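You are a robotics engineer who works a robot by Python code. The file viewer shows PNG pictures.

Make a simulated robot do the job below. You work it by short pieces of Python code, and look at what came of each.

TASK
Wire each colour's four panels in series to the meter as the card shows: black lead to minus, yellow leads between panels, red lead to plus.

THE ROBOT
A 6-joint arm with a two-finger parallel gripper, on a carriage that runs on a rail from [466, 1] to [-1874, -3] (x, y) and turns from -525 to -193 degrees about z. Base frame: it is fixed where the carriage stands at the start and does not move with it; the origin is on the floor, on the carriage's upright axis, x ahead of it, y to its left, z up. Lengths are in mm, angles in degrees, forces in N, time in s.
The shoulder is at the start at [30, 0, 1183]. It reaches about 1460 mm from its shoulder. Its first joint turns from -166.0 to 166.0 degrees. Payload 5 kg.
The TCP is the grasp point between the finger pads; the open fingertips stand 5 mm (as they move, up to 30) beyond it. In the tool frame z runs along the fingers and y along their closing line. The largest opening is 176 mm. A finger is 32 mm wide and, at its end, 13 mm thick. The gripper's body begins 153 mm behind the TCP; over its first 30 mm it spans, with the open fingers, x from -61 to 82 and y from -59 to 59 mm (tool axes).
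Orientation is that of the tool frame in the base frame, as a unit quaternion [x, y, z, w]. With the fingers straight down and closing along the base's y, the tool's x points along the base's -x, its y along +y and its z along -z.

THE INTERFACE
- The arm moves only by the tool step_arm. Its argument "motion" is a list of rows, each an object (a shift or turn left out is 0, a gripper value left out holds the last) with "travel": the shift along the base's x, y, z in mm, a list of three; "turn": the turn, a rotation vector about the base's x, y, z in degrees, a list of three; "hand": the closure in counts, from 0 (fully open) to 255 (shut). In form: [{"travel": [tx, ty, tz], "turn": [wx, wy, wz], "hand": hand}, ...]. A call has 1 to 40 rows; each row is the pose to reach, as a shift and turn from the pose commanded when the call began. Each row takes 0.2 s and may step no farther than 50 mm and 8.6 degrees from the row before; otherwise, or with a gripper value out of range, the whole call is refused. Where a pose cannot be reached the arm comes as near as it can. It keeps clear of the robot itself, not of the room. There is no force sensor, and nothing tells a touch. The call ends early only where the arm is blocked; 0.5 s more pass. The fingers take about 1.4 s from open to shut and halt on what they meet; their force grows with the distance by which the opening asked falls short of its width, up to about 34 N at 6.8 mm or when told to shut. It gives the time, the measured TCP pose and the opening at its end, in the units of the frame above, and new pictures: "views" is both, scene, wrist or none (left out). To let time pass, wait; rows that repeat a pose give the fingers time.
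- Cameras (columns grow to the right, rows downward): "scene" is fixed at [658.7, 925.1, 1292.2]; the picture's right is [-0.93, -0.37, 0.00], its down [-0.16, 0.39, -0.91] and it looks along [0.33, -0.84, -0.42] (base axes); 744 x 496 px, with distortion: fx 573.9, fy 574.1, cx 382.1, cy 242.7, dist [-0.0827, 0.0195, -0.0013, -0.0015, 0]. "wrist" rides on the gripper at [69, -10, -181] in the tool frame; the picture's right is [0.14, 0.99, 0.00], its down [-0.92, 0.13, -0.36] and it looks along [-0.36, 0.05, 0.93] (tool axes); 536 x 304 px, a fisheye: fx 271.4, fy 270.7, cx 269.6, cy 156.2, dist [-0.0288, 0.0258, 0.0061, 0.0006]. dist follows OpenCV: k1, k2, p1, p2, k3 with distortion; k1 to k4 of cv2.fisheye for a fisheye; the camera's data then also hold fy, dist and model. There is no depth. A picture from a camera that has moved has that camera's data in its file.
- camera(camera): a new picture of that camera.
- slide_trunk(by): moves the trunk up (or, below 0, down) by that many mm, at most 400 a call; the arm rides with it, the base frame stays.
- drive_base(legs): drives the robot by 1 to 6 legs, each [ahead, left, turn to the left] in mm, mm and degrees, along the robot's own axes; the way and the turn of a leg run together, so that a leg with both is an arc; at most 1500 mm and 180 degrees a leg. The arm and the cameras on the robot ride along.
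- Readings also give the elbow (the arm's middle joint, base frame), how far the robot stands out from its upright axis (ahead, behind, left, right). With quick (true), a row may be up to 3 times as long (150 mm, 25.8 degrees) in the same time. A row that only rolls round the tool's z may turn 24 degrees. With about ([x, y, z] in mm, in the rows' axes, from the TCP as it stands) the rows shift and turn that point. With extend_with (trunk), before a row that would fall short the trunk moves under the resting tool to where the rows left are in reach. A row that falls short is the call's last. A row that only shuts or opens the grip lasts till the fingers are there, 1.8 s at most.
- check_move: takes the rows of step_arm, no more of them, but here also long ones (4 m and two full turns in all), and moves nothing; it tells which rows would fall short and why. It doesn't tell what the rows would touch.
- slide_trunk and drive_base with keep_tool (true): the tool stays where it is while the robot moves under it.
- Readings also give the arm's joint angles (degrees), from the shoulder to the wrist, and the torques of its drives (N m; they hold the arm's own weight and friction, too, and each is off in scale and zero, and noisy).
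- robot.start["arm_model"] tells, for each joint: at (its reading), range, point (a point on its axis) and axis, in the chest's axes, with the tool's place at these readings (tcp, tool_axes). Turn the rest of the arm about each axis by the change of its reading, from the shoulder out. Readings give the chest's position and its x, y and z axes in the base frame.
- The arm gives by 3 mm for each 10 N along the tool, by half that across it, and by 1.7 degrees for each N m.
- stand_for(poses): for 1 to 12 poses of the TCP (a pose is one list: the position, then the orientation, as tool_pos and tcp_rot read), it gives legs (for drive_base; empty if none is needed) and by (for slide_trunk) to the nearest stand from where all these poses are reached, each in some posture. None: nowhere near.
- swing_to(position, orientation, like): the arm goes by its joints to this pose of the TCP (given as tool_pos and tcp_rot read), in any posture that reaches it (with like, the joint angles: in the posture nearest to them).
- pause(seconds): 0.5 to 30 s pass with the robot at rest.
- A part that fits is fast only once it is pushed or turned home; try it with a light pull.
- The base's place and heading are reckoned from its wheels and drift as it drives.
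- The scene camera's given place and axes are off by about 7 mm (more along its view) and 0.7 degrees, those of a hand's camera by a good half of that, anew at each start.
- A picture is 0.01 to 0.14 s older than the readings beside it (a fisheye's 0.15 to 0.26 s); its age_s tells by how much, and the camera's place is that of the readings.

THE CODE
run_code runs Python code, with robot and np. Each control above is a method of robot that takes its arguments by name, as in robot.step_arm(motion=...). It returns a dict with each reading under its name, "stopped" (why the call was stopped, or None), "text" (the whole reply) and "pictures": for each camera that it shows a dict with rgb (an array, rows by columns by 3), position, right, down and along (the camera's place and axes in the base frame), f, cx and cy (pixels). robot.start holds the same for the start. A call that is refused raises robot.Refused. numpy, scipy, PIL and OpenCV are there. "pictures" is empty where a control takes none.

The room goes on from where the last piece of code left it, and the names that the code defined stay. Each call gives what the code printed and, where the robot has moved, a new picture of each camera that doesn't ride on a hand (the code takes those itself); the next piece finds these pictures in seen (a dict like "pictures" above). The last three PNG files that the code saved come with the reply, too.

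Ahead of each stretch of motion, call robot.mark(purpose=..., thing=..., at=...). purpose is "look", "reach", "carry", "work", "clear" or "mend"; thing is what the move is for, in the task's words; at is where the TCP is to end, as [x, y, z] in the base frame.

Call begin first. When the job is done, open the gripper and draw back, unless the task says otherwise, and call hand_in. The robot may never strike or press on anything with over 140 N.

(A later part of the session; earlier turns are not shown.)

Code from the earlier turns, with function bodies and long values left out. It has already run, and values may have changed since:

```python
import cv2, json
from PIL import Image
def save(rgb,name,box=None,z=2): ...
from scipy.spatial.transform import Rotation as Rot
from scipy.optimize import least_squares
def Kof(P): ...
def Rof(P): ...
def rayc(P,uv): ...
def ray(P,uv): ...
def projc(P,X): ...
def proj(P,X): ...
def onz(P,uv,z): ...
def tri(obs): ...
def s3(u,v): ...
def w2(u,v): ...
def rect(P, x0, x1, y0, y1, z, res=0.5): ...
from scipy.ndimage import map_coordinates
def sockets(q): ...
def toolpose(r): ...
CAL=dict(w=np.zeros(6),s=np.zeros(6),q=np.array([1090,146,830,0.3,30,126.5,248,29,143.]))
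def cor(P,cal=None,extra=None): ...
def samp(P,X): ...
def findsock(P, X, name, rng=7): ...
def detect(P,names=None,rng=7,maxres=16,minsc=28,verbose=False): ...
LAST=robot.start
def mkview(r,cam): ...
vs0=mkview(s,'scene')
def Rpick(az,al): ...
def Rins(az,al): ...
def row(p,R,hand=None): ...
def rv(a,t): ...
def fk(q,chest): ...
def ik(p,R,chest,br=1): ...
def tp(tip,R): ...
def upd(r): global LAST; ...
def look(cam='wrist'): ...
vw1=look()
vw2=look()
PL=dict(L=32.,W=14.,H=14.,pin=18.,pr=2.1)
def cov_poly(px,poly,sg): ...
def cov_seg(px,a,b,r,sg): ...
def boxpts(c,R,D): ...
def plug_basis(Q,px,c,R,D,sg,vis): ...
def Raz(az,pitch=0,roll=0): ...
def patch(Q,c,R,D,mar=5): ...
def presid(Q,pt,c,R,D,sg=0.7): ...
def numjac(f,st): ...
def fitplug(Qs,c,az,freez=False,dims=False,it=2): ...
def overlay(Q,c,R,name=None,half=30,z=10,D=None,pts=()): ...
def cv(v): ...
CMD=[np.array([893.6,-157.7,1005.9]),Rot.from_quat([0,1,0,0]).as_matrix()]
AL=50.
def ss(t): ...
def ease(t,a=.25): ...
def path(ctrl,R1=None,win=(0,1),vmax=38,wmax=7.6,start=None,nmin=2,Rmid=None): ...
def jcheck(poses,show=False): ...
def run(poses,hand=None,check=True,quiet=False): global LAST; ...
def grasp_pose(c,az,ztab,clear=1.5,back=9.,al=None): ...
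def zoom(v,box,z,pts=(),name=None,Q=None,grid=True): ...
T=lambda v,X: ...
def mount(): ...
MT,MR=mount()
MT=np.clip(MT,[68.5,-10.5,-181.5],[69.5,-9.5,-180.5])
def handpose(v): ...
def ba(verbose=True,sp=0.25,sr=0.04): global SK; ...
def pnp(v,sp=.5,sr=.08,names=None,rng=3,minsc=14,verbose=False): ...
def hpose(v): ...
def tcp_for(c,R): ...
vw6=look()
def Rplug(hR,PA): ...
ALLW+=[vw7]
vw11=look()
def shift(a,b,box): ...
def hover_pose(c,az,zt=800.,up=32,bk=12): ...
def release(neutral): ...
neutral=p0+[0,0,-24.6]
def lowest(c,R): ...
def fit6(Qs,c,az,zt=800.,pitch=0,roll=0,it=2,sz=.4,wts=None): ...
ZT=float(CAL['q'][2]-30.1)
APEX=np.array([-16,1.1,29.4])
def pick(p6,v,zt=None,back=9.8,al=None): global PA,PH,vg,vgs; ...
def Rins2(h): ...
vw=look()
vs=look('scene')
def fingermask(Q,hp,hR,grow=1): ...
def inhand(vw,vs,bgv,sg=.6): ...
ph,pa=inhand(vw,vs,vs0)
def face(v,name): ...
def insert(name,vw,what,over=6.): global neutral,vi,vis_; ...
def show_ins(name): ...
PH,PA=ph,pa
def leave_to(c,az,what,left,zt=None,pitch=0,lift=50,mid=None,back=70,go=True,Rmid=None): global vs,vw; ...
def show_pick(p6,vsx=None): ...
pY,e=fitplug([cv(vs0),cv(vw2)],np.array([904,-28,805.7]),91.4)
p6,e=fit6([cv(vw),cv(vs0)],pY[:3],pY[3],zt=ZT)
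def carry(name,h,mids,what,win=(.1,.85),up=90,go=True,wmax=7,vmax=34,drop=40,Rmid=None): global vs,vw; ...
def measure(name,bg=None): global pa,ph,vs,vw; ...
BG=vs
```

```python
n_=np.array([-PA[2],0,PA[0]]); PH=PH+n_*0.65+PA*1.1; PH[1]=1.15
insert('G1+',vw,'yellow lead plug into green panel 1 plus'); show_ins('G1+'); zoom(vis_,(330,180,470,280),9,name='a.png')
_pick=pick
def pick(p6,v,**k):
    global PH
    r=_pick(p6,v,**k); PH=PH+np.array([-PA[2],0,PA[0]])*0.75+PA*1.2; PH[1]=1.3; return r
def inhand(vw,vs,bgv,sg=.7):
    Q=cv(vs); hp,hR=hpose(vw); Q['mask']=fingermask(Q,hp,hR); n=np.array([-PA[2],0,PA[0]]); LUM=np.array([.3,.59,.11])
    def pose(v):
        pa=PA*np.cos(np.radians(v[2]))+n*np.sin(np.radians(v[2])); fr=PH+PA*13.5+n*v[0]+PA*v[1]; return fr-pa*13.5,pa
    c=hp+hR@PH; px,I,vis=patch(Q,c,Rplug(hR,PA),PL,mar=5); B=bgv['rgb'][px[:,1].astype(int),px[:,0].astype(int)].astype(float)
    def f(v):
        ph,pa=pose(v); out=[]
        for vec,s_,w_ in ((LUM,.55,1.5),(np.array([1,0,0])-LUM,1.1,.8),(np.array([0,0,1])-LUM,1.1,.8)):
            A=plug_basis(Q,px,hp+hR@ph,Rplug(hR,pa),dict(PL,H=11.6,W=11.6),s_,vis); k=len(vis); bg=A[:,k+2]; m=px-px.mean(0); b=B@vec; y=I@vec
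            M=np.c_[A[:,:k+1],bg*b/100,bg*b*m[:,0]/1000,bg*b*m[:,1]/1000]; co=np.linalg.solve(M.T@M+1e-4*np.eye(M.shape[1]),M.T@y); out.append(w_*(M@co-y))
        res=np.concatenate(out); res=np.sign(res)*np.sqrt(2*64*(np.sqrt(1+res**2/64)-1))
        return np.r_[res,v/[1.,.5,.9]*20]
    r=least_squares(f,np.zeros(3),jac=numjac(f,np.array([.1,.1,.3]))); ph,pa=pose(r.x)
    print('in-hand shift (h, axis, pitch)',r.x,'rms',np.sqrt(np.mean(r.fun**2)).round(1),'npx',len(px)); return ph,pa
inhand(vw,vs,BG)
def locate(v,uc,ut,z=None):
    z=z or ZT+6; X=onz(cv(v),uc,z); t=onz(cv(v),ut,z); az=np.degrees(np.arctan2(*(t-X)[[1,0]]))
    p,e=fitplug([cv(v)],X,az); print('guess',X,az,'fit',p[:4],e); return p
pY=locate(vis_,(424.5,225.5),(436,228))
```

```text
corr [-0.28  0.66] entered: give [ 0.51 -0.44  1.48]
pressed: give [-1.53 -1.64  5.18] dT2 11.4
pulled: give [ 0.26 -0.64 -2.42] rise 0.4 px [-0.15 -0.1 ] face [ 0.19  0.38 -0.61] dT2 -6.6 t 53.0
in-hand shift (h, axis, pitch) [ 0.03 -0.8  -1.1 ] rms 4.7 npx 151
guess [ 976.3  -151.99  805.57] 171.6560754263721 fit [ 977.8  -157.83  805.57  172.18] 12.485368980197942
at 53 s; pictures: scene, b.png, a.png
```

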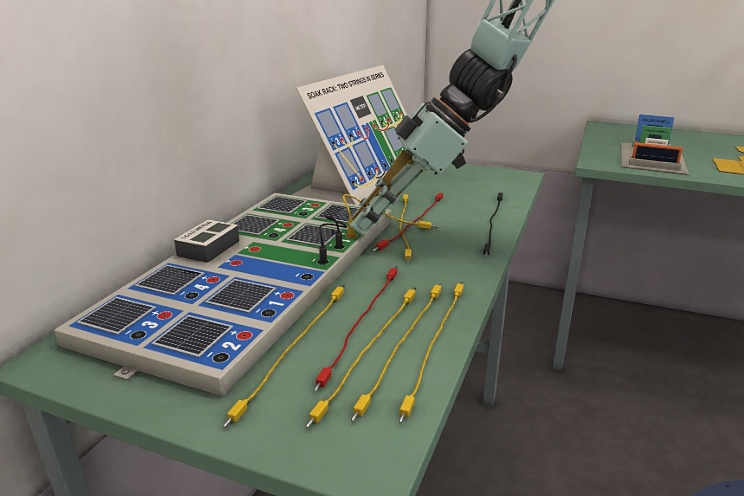

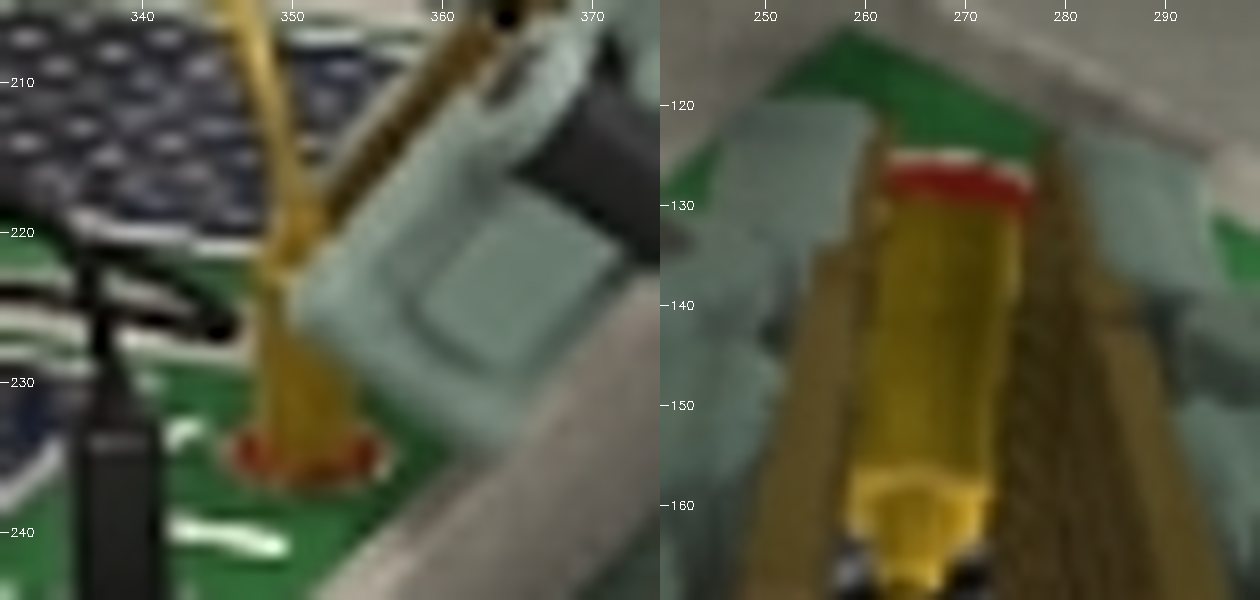

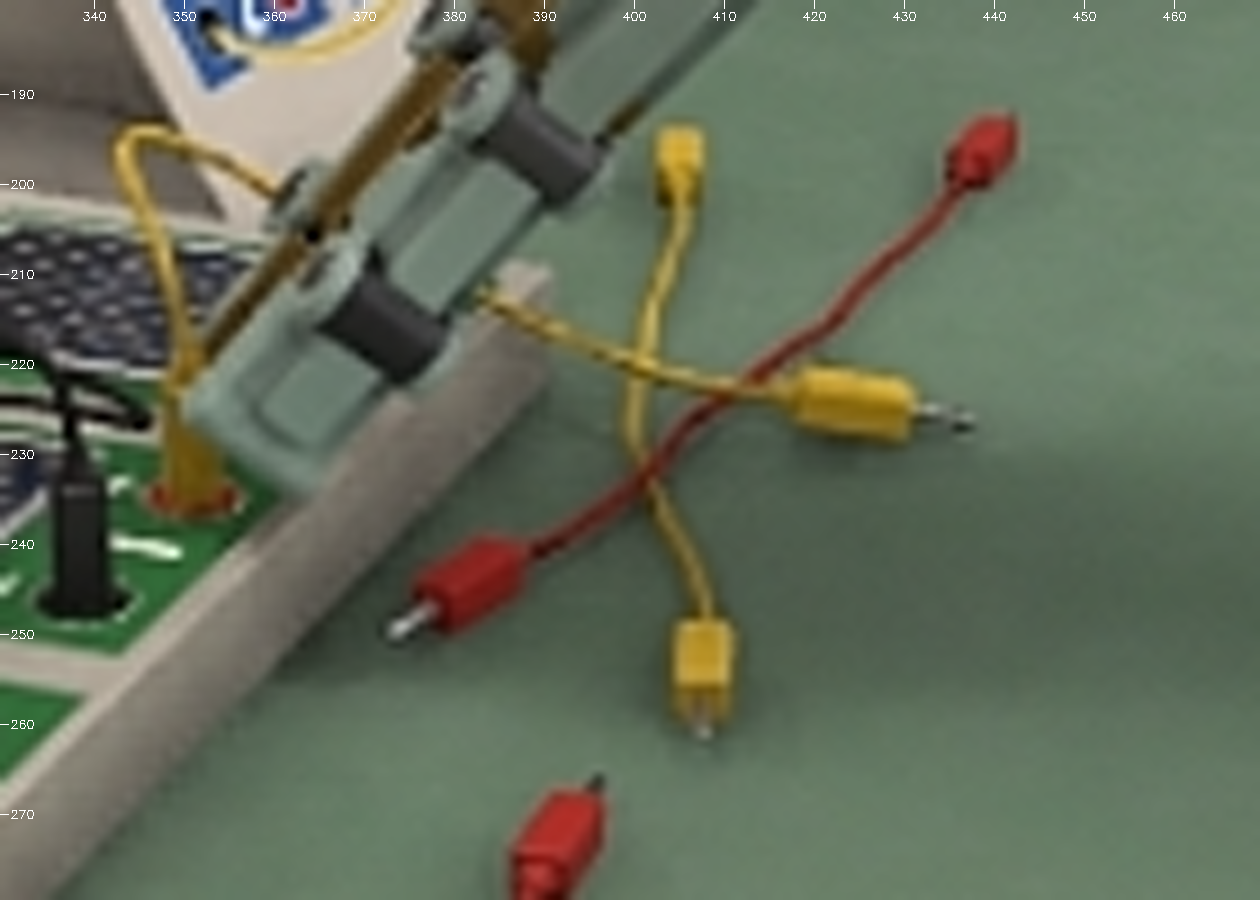

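```python
def w25(u,v): return ((u+.5)/2.5-.5,(v+.5)/2.5-.5)
TL,e=tri([(cv(vs0),(296.6,87.2)),(cv(vw6),w25(312,461))]); BL,e2=tri([(cv(vs0),(356.5,206.5)),(cv(vw6),w25(484,122))]); BR=onz(cv(vs0),(429,161),BL[2]); print(TL,e,BL,e2,BR)
CARDP=np.array([BL+(BR-BL)*a+(TL-BL)*b for a in np.linspace(0,1,30) for b in np.linspace(0,1,25)])
METER=np.array([(x,y,z) for x in np.linspace(1280,1355,6) for y in np.linspace(95,210,9) for z in(850,873)])
PLUGGED=['G1-','GM-','G1+']
def clearance(poses):
    obs={'card':CARDP,'meter':METER}
    for n in PLUGGED: obs[n]=SK[n]+np.array([[0,0,z] for z in(8,18,28,36)])
    boxes=[([-50,-59,-250],[50,59,-153]),([-61,-20,-215],[85,25,-165]),([-45,-45,-380],[45,45,-250]),([-19,-44,-65],[19,44,-2]),([-16,-29,-2],[16,29,29]),([-16,-48,-110],[16,48,-65]),([-16,-55,-153],[16,55,-110])]
    out={}
    for p,R in poses:
        for n,X in obs.items():
            L=(X-p)@R; d=min(np.linalg.norm(np.maximum(np.maximum(np.array(a)-L,L-np.array(b)),0),axis=1).min() for a,b in boxes); out[n]=min(out.get(n,1e9),d)
        C=np.array([[ (a,b)[i][0],(a,b)[j][1],(a,b)[k][2]] for a,b in boxes[:3] for i in(0,1) for j in(0,1) for k in(0,1)])@R.T+p
        out['wall']=min(out.get('wall',1e9),1400-C[:,0].max()); out['bodyz']=min(out.get('bodyz',1e9),C[:,2].min()-830)
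    print({k:round(float(v)) for k,v in out.items() if v<70})
for az0,pi0 in ((180,3),(195,8),(205,13)):
    print(fit6([cv(vis_)],[977,-148,809],az0,zt=ZT,pitch=pi0))
for az in (175,190,205):
    R=Rpick(az,40); g=np.array([977,-150,803])-Raz(az)[:,0]*10-R@APEX; print(az,ik(g,R,np.array(LAST['chest position'])),end=' '); clearance([(g,R)])
```

```text
[1296.96 -207.31 1064.53] [array([0. , 0.1]), array([-0.1,  0.2])] [1149.06 -192.15  807.99] [array([0.6, 0.6]), array([-0.4,  0.8])] [1102.14 -601.27  807.99]
(array([ 977.35, -156.16,  806.25,  175.97,    2.17,   -1.91]), 9.761810775186763)
(array([ 976.6 , -151.22,  808.44,  203.37,   12.74,   -1.01]), 10.130494265038376)
(array([ 976.6 , -151.22,  808.44,  203.36,   12.74,   -1.02]), 10.130493854555532)
175 [  9.32  69.17  48.64  -2.84 102.09  -3.91] {'card': 43}
190 [  6.1   67.88  51.76 -10.4   99.07 -14.13] {'card': 58}
205 [  3.01  65.4   57.84 -17.6   93.13 -23.17] {'G1+': 65}
at 53 s; pictures: none, as the robot has not moved
```

```python
P=leave_to([977,-152,808],197,'','',pitch=9,lift=60,go=False); print(); clearance(P[3:])
leave_to([977,-152,808],197,'yellow lead, second plug','yellow lead plug in green panel 1 plus',pitch=9,lift=60)
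for az0,pi0,c0 in ((180,3,[977,-156,806]),(203,12,[976.6,-151,808.4])):
    p6,e=fit6([cv(vw),cv(vs)],c0,az0,zt=ZT,pitch=pi0); print(p6,e)
show_pick(p6)
```

```text
rows 16 min [   3.87   36.45   48.97  -14.16   22.31 -138.11] max [ 10.86  67.24 112.89 104.1  103.44 -19.33] step [ 1.09  5.25  6.78 28.19  8.88 29.88]
[1077.99   -1.17  861.63];[1065.12   -9.49  885.36];[1053.01  -21.51  907.83];[1047.47  -29.3   914.06];[1042.68  -37.23  917.72];[1038.09  -46.06  919.92];[1033.64  -55.73  920.55];[1029.29  -66.15  919.53];[1024.99  -77.16  916.8 ];[1020.69  -88.55  912.34];[1016.34 -100.06  906.15];[1011.88 -111.36  898.25];[1007.23 -122.41  888.32];[1001.37 -137.38  866.78];[ 997.43 -145.3   840.03];[ 995.93 -146.21  830.77];
{'G1+': 64}
rows 16 min [   3.87   36.45   48.97  -14.16   22.31 -138.11] max [ 10.86  67.24 112.89 104.1  103.44 -19.33] step [ 1.09  5.25  6.78 28.19  8.88 29.88]
t 58.1 pos [1003.3, -144.4, 862.7] err [ 0.15  0.75 -0.76] [-0.33  0.04  0.19] w 30.7 stop None
[ 975.84 -151.87  808.18  202.05    9.95   -6.27] 10.297316284032437
[ 975.87 -151.87  808.2   201.77   10.13   -6.13] 10.322602863014076
at 58 s; pictures: scene, a.png, b.png
```

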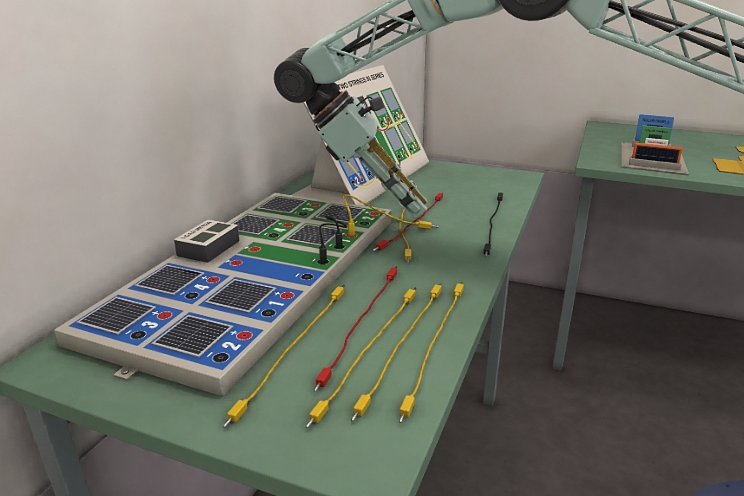

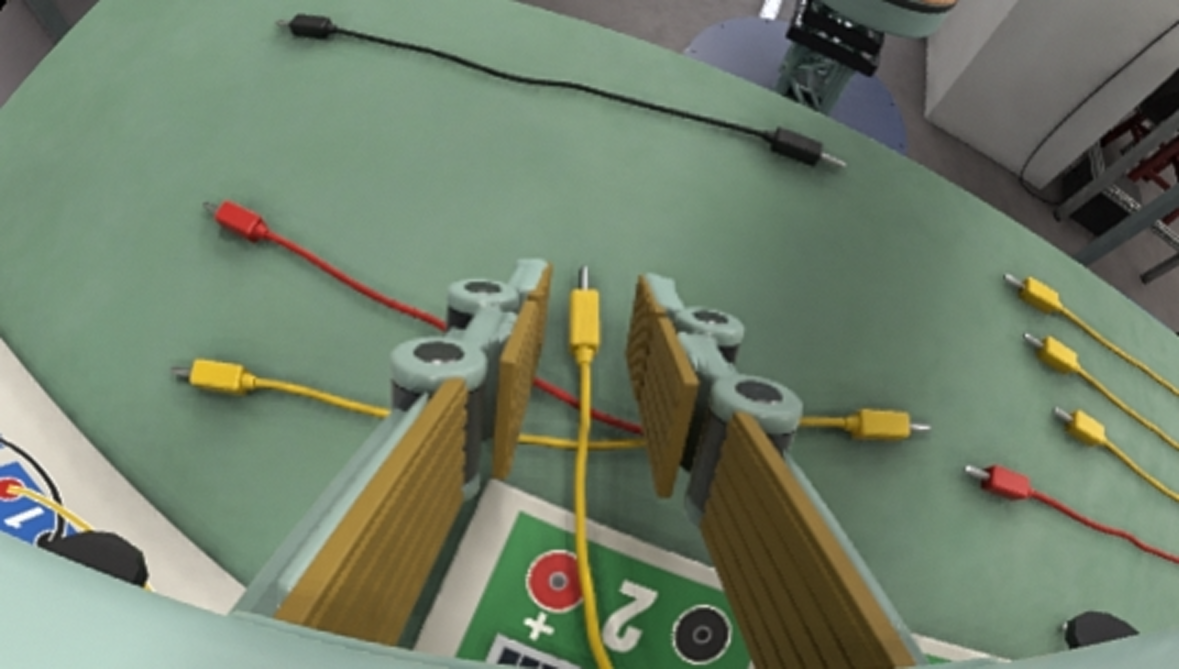

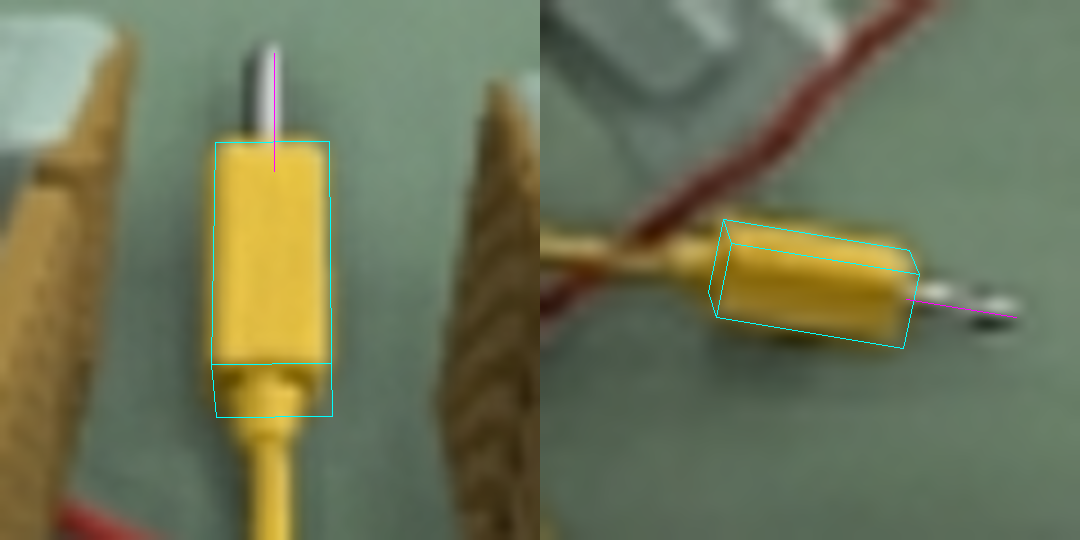

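```python
BG=vs0
pick(p6,vw)
hp,hR=hpose(vg); Image.fromarray(np.hstack([overlay(cv(vg),hp+hR@PH,Rplug(hR,PA),half=30,z=9),overlay(cv(vgs),hp+hR@PH,Rplug(hR,PA),half=18,z=15)])).save('b.png')
carry('G2-',29,[[965,-100,930],[1020,-60,930]],'yellow lead plug to green panel 2 minus',up=70,wmax=6.3)
```

```text
t 60.0 pos [993.7, -148.2, 835.9] err [ 1.13 -1.49 -1.09] [-0.13  0.01 -0.13] w 11.9 stop None
PH [-5.34  1.2  33.98] alpha 50.0 n 0 off [-0.57  0.17  1.29] [ 1.19 -0.35  0.14]
rows 17 min [   3.62   36.36   56.2   -16.1    23.41 -131.54] max [ 14.79  66.1  110.74  94.94  95.84 -21.3 ] step [ 1.25  4.84  5.94 22.01  7.44 23.03]
t 64.1 pos [1055.4, -80.2, 891.3] err [-1.09 -0.85 -0.17] [-0.27  0.11 -0.26] w 11.9 stop None
pnp 11 [-1.18 -0.53 -1.43 -0.13  0.    0.01] rms 0.11
in-hand shift (h, axis, pitch) [-1.58 -1.17 -0.52] rms 6.1 npx 142
tip-sock [-2.44 -2.19  9.76] [-0.01 -0.01 -1.  ] hand-cmd [-0.84 -1.34  0.14]
at 64 s; pictures: scene, b.png, c.png, a.png
```

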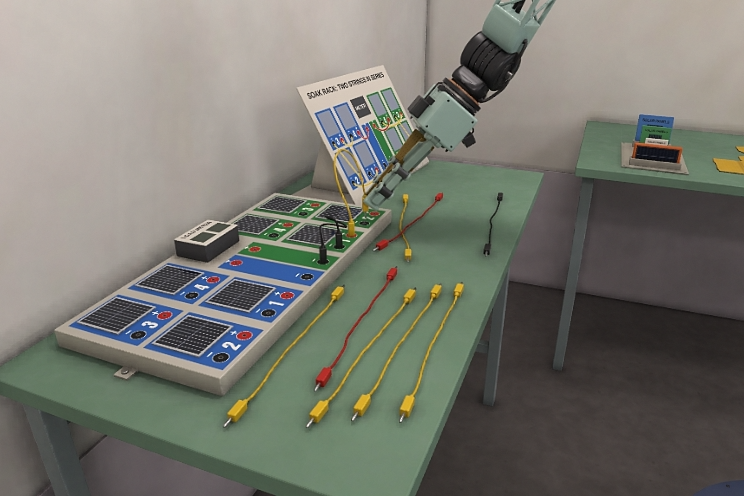

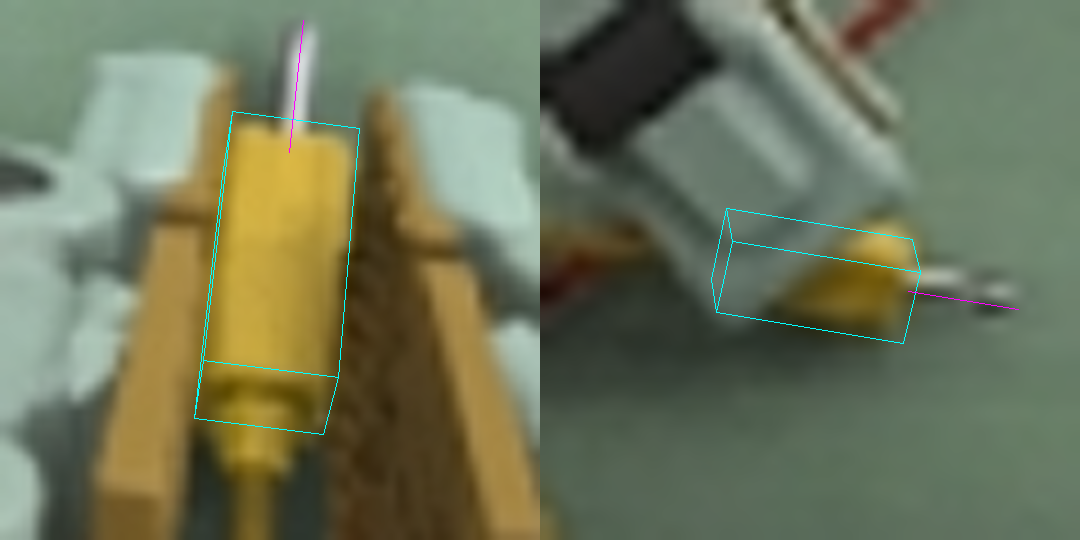

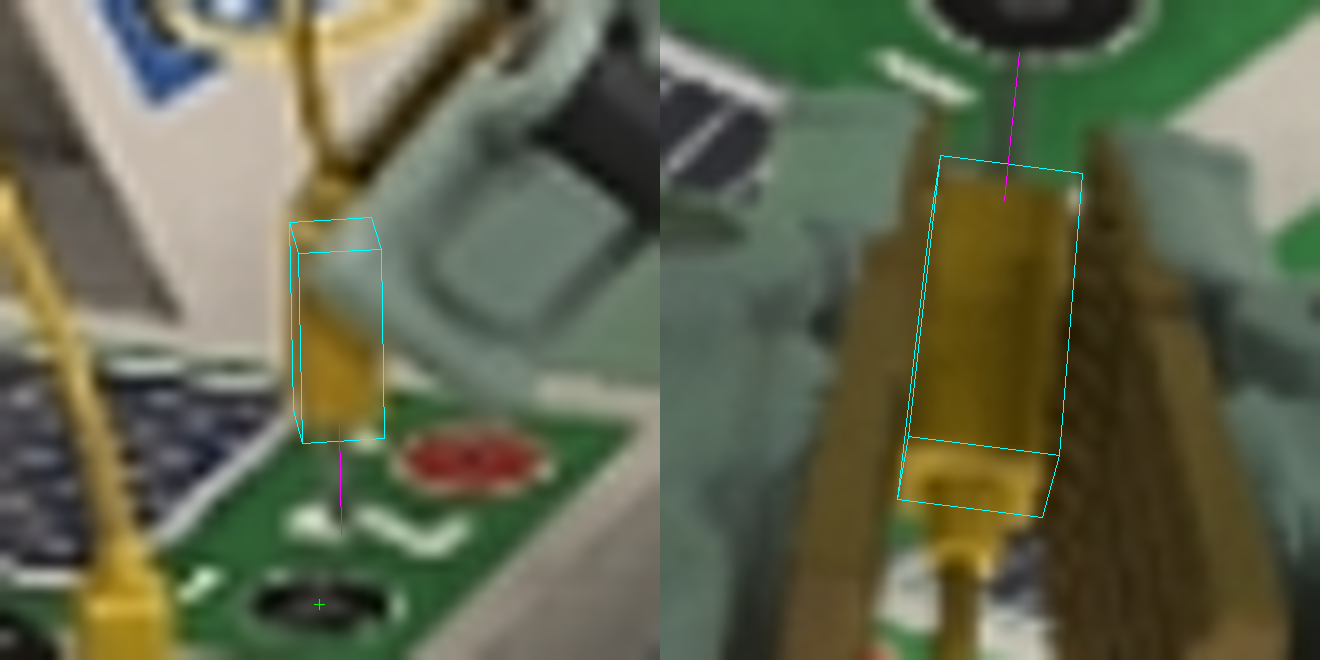

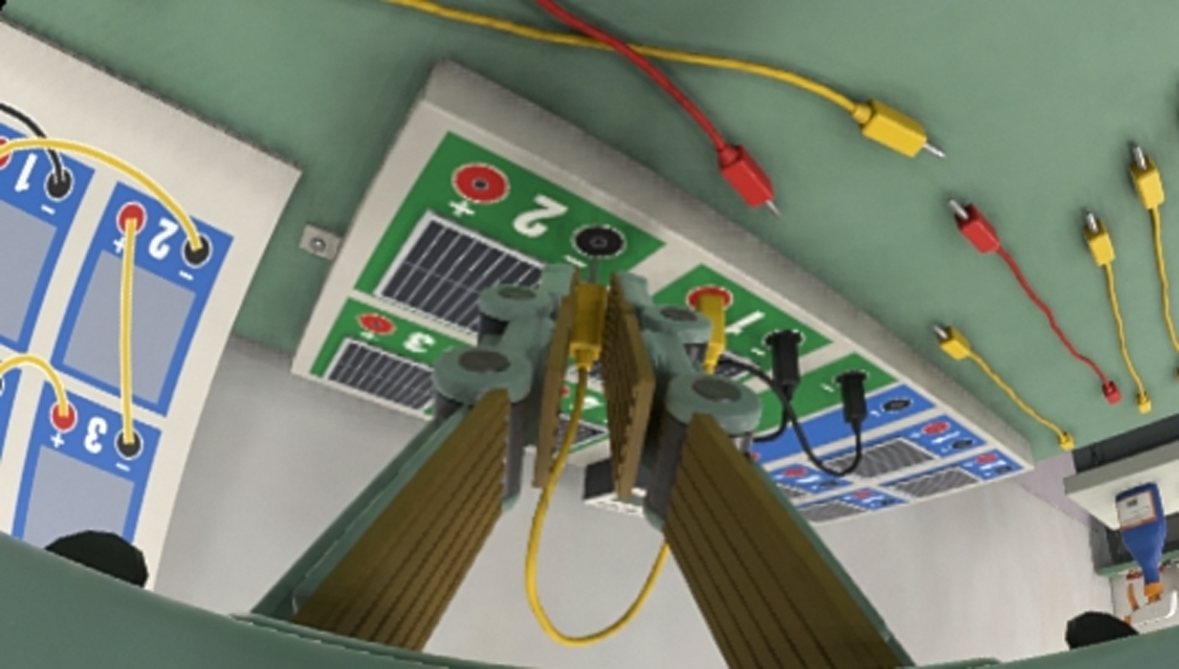

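```python
LUM=np.array([.3,.59,.11])
def rear_edge(v):
    # row of the bright rear chamfer of the held plug in the wrist picture
    g=v['rgb'].astype(float)@LUM; vv=np.arange(150,166,.1); pr=np.mean([map_coordinates(g,[vv+k*.12,266.0-(vv-157)*.1+k],order=3) for k in np.arange(-3.5,3.6,1)],0)
    d=np.gradient(pr); return vv[d.argmax()],d.max()*10
def wrist_v(ph,pa):
    n=np.array([-pa[2],0,pa[0]]); X=ph-pa*13.5-n*5.5; Rc=MR@Rot.from_rotvec(np.radians(CAL['w'][3:])).as_matrix(); tc=MT+MR@CAL['w'][:3]
    return projc(vw,(X-tc)@Rc)[0]
pa50=np.array([np.cos(np.radians(50)),0,np.sin(np.radians(50))])
for v,n in ((vw11,'G1-'),(vi,'G1+')):
    hp,hR=hpose(v); true=(SK[n]-hp)@hR-pa50*13.5; print(n,'true PH',true,'model row',wrist_v(true,pa50),'seen',rear_edge(v))
print('now',ph,wrist_v(ph,pa),rear_edge(vw))
```

```text
G1- true PH [-6.74  1.04 33.36] model row [266.04 157.26] seen (np.float64(164.0999999999992), np.float64(14.974452248798187))
G1+ true PH [-6.63  0.92 34.19] model row [265.92 156.72] seen (np.float64(156.49999999999963), np.float64(20.427681874952697))
now [-4.78  1.45 33.55] [266.87 155.07] (np.float64(155.79999999999967), np.float64(24.56220124176042))
at 64 s; pictures: none, as the robot has not moved
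```

```python
def rear_edge(v,v0):
    g=v['rgb'].astype(float)@LUM; vv=np.arange(v0-3.5,v0+3.5,.1); pr=np.mean([map_coordinates(g,[vv+k*.12,266.0-(vv-157)*.1+k],order=3) for k in np.arange(-3.5,3.6,1)],0)
    d=np.gradient(pr); return vv[d.argmax()],d.max()*10
print('black check',rear_edge(vw11,157.2))
def refine(ph,pa):
    v0=wrist_v(ph,pa)[1]; e,s_=rear_edge(vw,v0); k=wrist_v(ph+pa,pa)[1]-v0; d=(e+.25-v0)/k; print('rear edge',round(e,1),round(s_),'axis shift',round(d,2)); ph=ph+pa*d; ph[1]=1.1; return ph,pa
def measure(name,bg=None):
    global vw,vs,ph,pa
    vw=look(); vs=look('scene'); ALLW.append(vw); pnp(vw,sp=.8,sr=.1,verbose=True); PH[1]=1.1
    ph,pa=refine(*inhand(vw,vs,bg or BG)); hp,hR=hpose(vw); c=hp+hR@ph; Rp=Rplug(hR,pa); print('tip-sock',c+Rp[:,0]*29.5-SK[name],Rp[:,0],'hand-cmd',hp-CMD[0],'ph',ph)
    Image.fromarray(np.hstack([overlay(cv(vs),c,Rp,half=22,z=15,pts=[SK[name]]),overlay(cv(vw),c,Rp,half=41,z=8,pts=[SK[name]])[:660].repeat(1,0) if False else cv2.resize(overlay(cv(vw),c,Rp,half=44,z=8,pts=[SK[name]]),(660,660))])).save('c.png'); save(vw['rgb'],'a.png',None,2.2)
PH,PA=refine(ph,pa)
insert('G2-',vw,'yellow lead plug into green panel 2 minus'); PLUGGED.append('G2-'); show_ins('G2-'); zoom(vis_,(280,130,440,280),7,name='a.png')
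```

```text
black check (np.float64(157.0999999999998), np.float64(12.681862286546721))
rear edge 155.8 25 axis shift -0.86
corr [2.24 2.48] entered: give [-0.77  2.27  0.96]
pressed: give [-1.92  0.79  5.56] dT2 11.3
pulled: give [-0.42  1.86 -2.24] rise 0.2 px [-0.15 -0.1 ] face [-0.09  0.15  0.06] dT2 -5.0 t 66.7
at 67 s; pictures: scene, b.png, a.png
```

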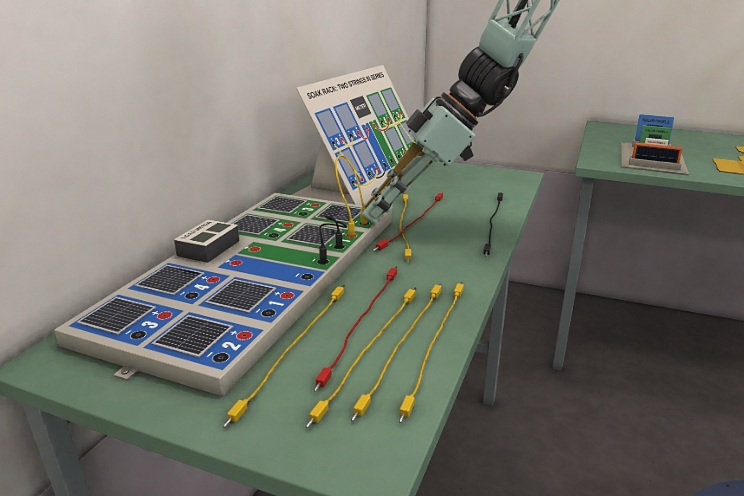

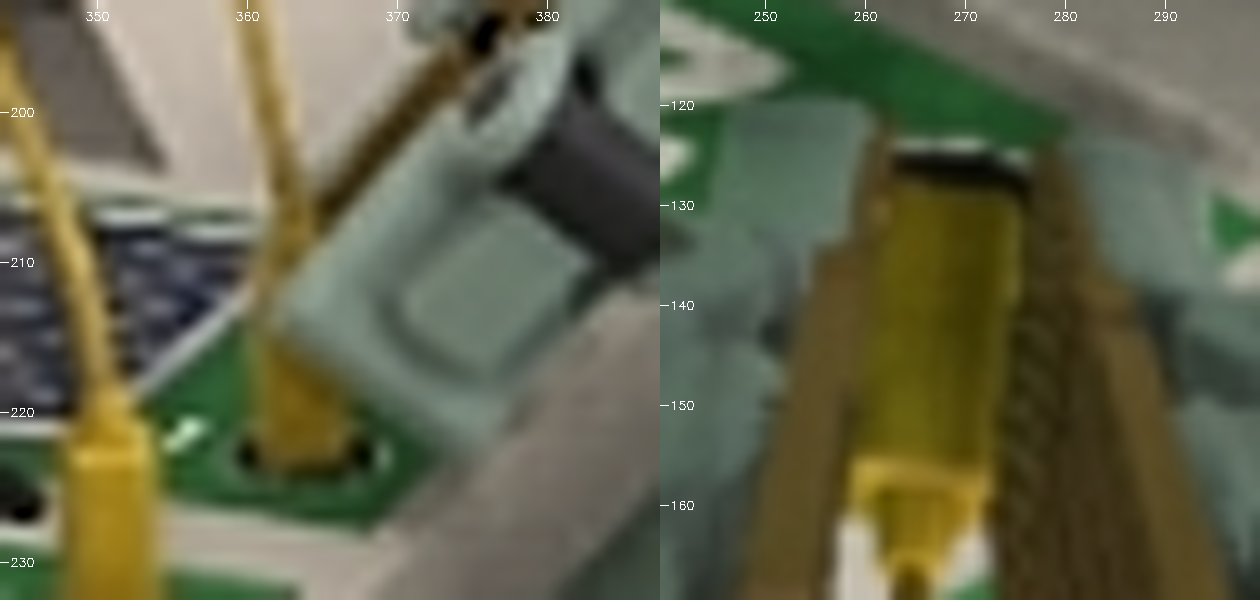

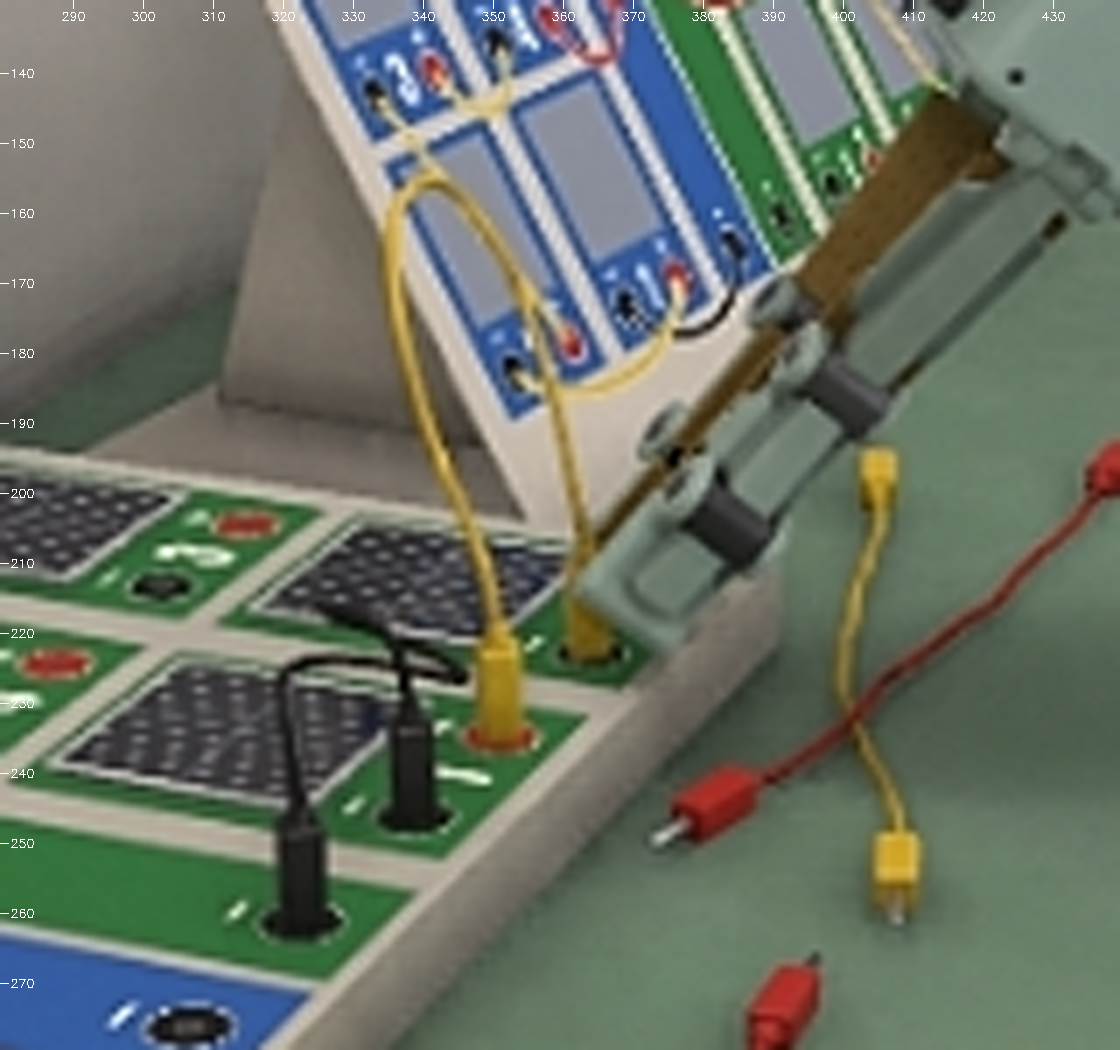

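```python
LEFT={}
for n,u,az in [('Y3a',(1287,357),-88),('Y4a',(1218,362),-90),('Y5a',(1140,375),-90),('Y6a',(923,368),-85),('R2a',(1085,310),-86),('Y3b',(1131,708),92),('Y4b',(996,703),90),('Y5b',(866,723),90),('Y6b',(622,722),92),('R2b',(881,622),92)]:
    X=onz(cv(vs0),s3(*u),ZT+6); p,e=fitplug([cv(vs0),cv(vw1)] if n in('Y3a','Y4a','Y5a') else [cv(vs0)],X,az); LEFT[n]=p[:4]; print(n,p[:4],round(e,1))
p=LEFT['Y5a']; P=leave_to(p[:3],p[3],'','',go=False,lift=40); print(); clearance(P[2:])
leave_to(p[:3],p[3],'yellow lead plug','yellow lead plug in green panel 2 minus',lift=40)
p6,e=fit6([cv(vw),cv(vs0)],p[:3],p[3],zt=ZT); print(p6,e); show_pick(p6,vs0)
```

```text
Y3a [841.07  91.15 805.57 -86.11] 11.9
Y4a [875.43 109.47 805.57 -90.1 ] 11.5
Y5a [911.97 139.66 805.57 -91.37] 10.6
Y6a [1026.15  176.02  805.57  -87.55] 14.0
R2a [965.64  79.1  805.57 -85.5 ] 9.8
Y3b [827.75 398.77 805.57  92.05] 14.5
Y4b [880.32 417.02 805.57  88.45] 16.1
Y5b [924.69 446.83 805.57  87.09] 16.5
Y6b [1017.28  483.18  805.57   91.15] 17.9
R2b [948.75 384.93 805.57  92.48] 12.7
rows 20 min [ -29.31   35.11   88.97  -43.35   19.32 -137.7 ] max [ 15.25  54.13 111.47 101.    74.63 -32.46] step [ 3.18  3.    1.62 20.62  5.13 17.91]
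[1080.71  -63.4   859.84];[1066.56  -68.27  882.31];[1050.69  -62.54  900.62];[1042.14  -55.51  905.28];[1034.61  -48.1   907.68];[1026.74  -39.11  909.41];[1018.49  -28.56  910.48];[1009.9   -16.53  910.87];[1001.02   -3.14  910.56];[991.9   11.41 909.56];[982.63  26.92 907.83];[973.31  43.11 905.37];[964.05  59.66 902.16];[954.98  76.2  898.19];[946.25  92.33 893.44];[938.01 107.59 887.89];[929.32 124.47 880.02];[918.39 147.98 862.73];[912.9  159.78 839.74];[912.44 159.45 830.77];
{'G1+': 67, 'G2-': 43}
rows 20 min [ -29.31   35.11   88.97  -43.35   19.32 -137.7 ] max [ 15.25  54.13 111.47 101.    74.63 -32.46] step [ 3.18  3.    1.62 20.62  5.13 17.91]
t 72.4 pos [913.3, 174.3, 860.8] err [-0.54  2.64 -1.13] [-0.05 -0.07  0.07] w 30.5 stop None
pnp 6 [-0.54  0.28 -0.91  0.04 -0.08  0.02] rms 0.05
[911.7  140.16 805.7  -91.75  -0.1   -0.41] 8.474044838305376
at 72 s; pictures: scene, a.png, b.png
```

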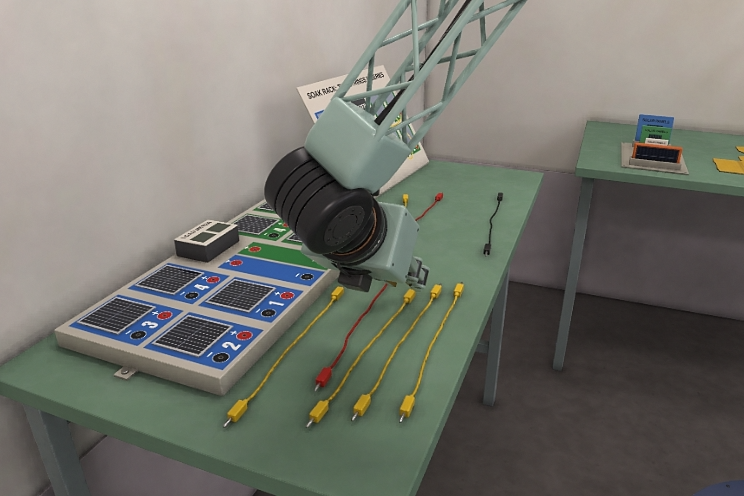

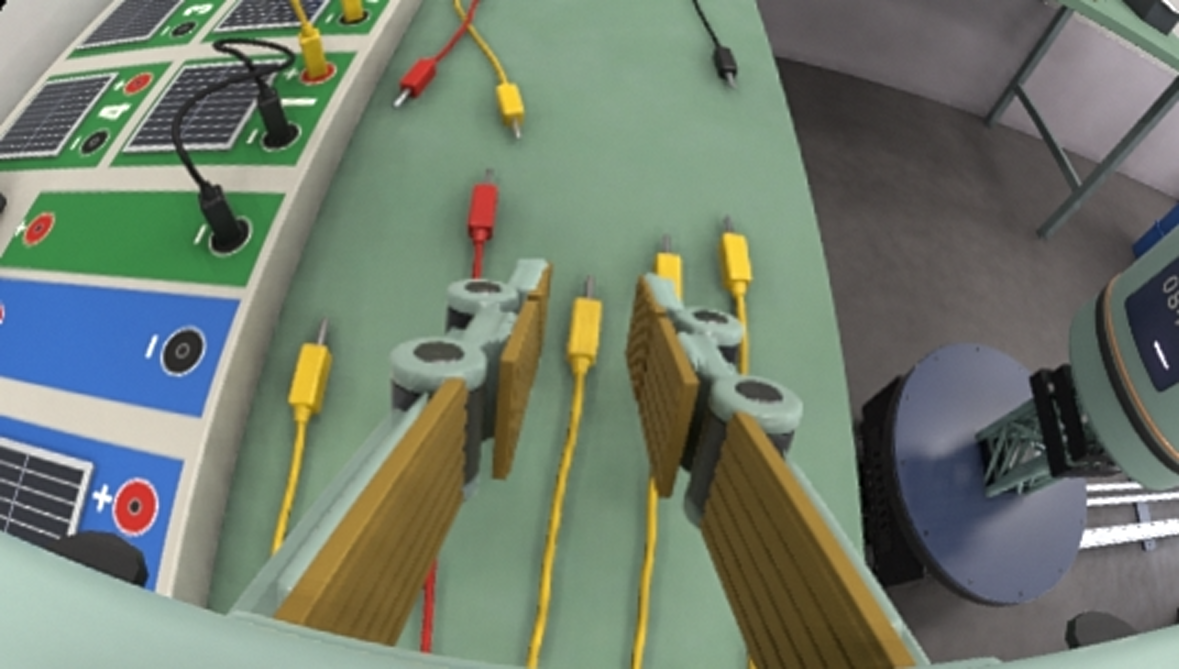

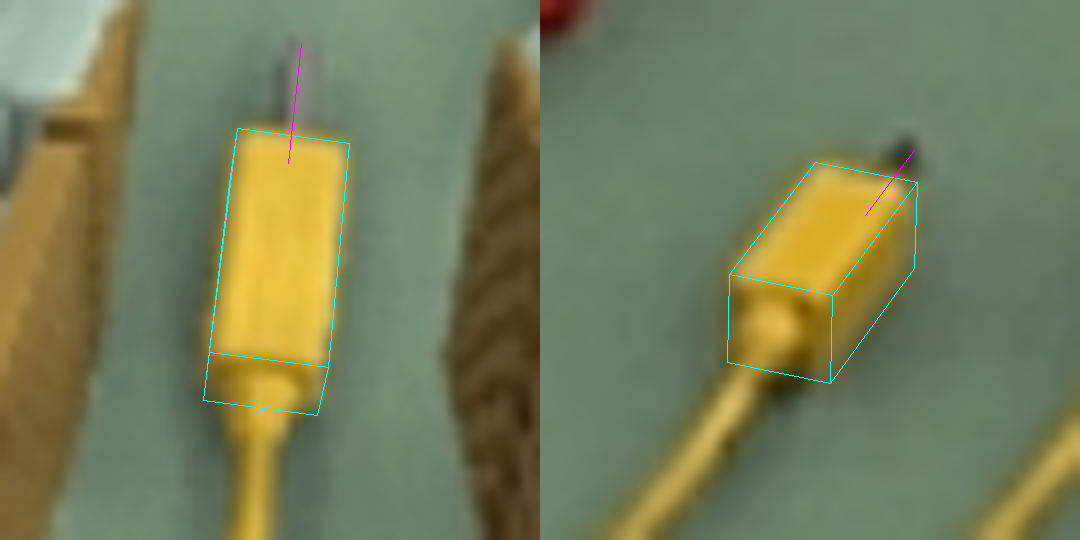

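```python
p6[4]=0; pick(p6,vw)
def dragsim(P,start,L=262):
    t=np.array(start,float); out=[]
    for q,Rq in P:
        c=q+Rq@PH; dz=c[2]-806; r=np.sqrt(max(L*L-dz*dz,1)); d=t-c[:2]; n=np.linalg.norm(d)
        if n>r: t=c[:2]+d/n*r
        out.append(t.round())
    print('trail',*out[::2],out[-1])
mids=[[905,-80,900],[880,-330,980],[1040,-220,940]]
P=carry('G2+',42,mids,'',go=False,up=50); print(); dragsim(P,[924,447]); clearance(P)
carry('G2+',42,mids,'yellow lead plug to green panel 2 plus',up=50)
```

```text
t 74.6 pos [913.8, 161.3, 830.8] err [ 0.48  0.85 -1.64] [-0.12 -0.07  0.26] w 12.1 stop None
PH [-6.23  1.2  33.85] alpha 50.0 n 3 off [ 0.19  2.13 -0.49] [1.1  1.02 0.06]
rows 23 min [ -28.7    33.15   89.5   -46.76   32.54 -123.84] max [ 24.34  56.   106.92  71.68  72.05 -31.  ] step [ 4.69  2.68  2.62 11.41  4.67  9.48]
[911. 135. 813.];[909. 116. 828.];[906.  87. 842.];[904.  58. 852.];[902.  28. 861.];[901.  -1. 869.];[901. -29. 877.];[902. -58. 884.];[905. -86. 891.];[ 909. -115.  899.];[ 916. -141.  906.];[ 925. -164.  912.];[ 936. -181.  917.];[ 949. -193.  920.];[ 963. -199.  922.];[ 979. -201.  923.];[ 995. -198.  923.];[1012. -191.  921.];[1030. -179.  918.];[1053. -159.  909.];[1070. -137.  893.];[1079. -123.  876.];[1079. -121.  868.];
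trail [922. 397.] [919. 347.] [916. 284.] [913. 223.] [911. 161.] [911. 101.] [915.  56.] [918.  31.] [920.  24.] [920.  24.] [920.  24.] [920.  24.] [920.  24.]
{'G2-': 39, 'bodyz': 69}
rows 23 min [ -28.7    33.15   89.5   -46.76   32.54 -123.84] max [ 24.34  56.   106.92  71.68  72.05 -31.  ] step [ 4.69  2.68  2.62 11.41  4.67  9.48]
t 79.8 pos [1059.6, -139.6, 891.3] err [-0.23  0.83  0.5 ] [-0.04 -0.11  0.  ] w 12.1 stop None
pnp 5 [-0.12 -1.32 -0.39 -0.09 -0.04  0.02] rms 0.08
in-hand shift (h, axis, pitch) [-0.64 -0.39  0.64] rms 4.6 npx 162
rear edge 156.4 34 axis shift -1.15
tip-sock [-0.19 -2.24 10.31] [ 0.01  0.01 -1.  ] hand-cmd [-0.05 -1.7   0.27] ph [-6.41  1.1  33.55]
at 80 s; pictures: scene, c.png, a.png
```

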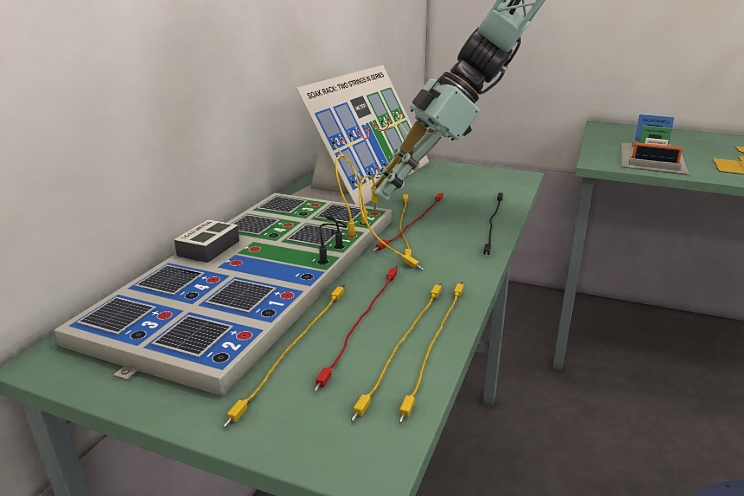

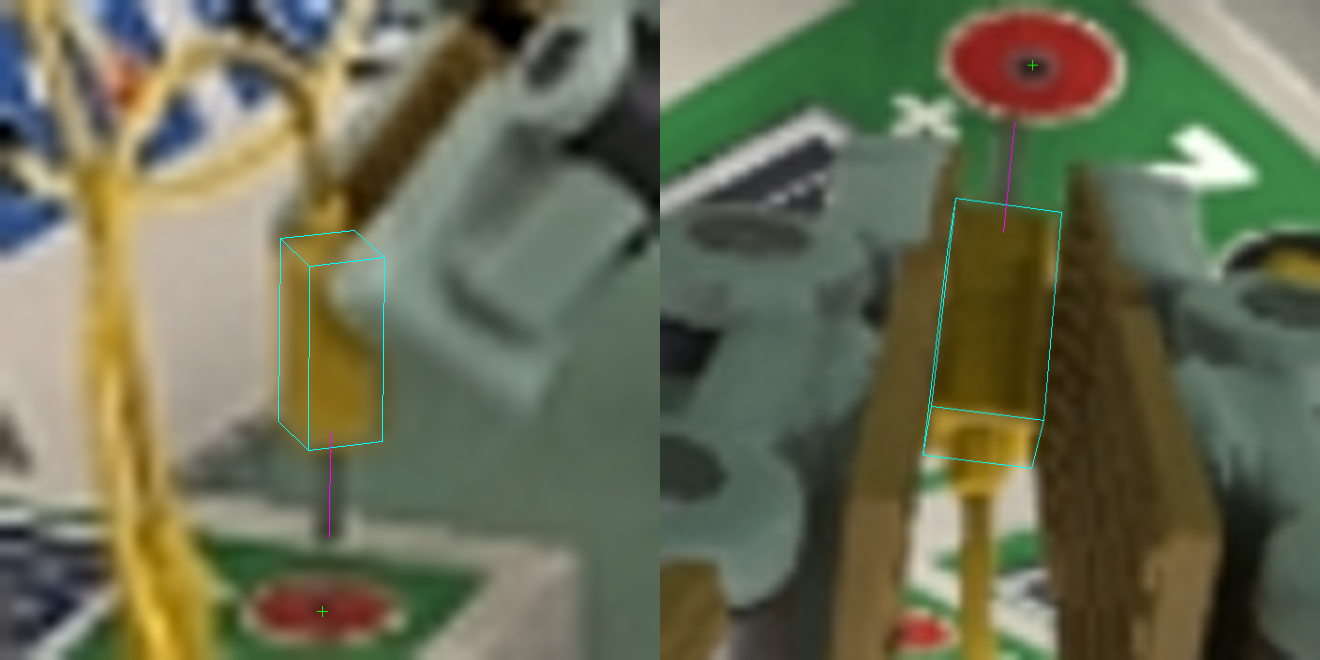

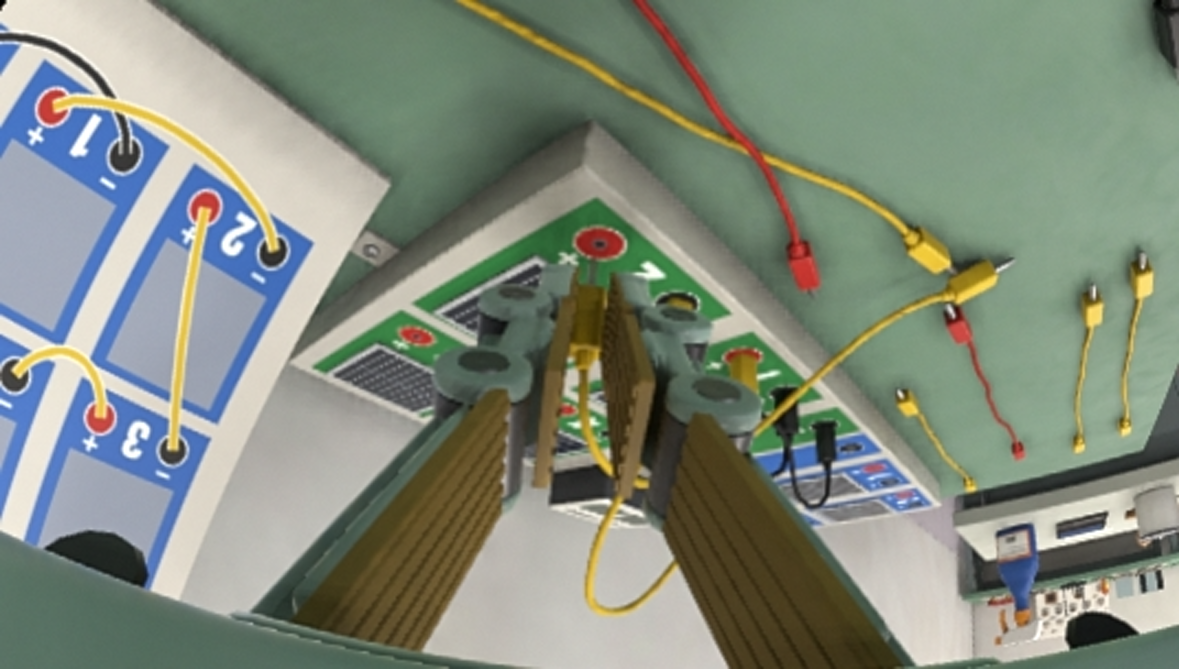

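```python
PH,PA=ph,pa
insert('G2+',vw,'yellow lead plug into green panel 2 plus'); PLUGGED.append('G2+'); show_ins('G2+')
Image.fromarray(np.hstack([zoom(vis_,(380,235,435,285),13),zoom(vi,(400,90,470,155),10)])).save('a.png')
Image.fromarray(np.hstack([rect(cv(vi),890,1070,-70,110,ZT+6,.25),rect(cv(vis_),890,1070,-70,110,ZT+6,.25)])).save('c.png')
```

```text
corr [0.21 2.26] entered: give [1.   1.21 0.73]
pressed: give [-0.7  -0.2   5.13] dT2 15.5
pulled: give [ 0.79  0.98 -2.67] rise 0.2 px [-0.06 -0.07] face [0.   0.7  0.89] dT2 -1.6 t 82.5
at 83 s; pictures: scene, b.png, a.png, c.png
```

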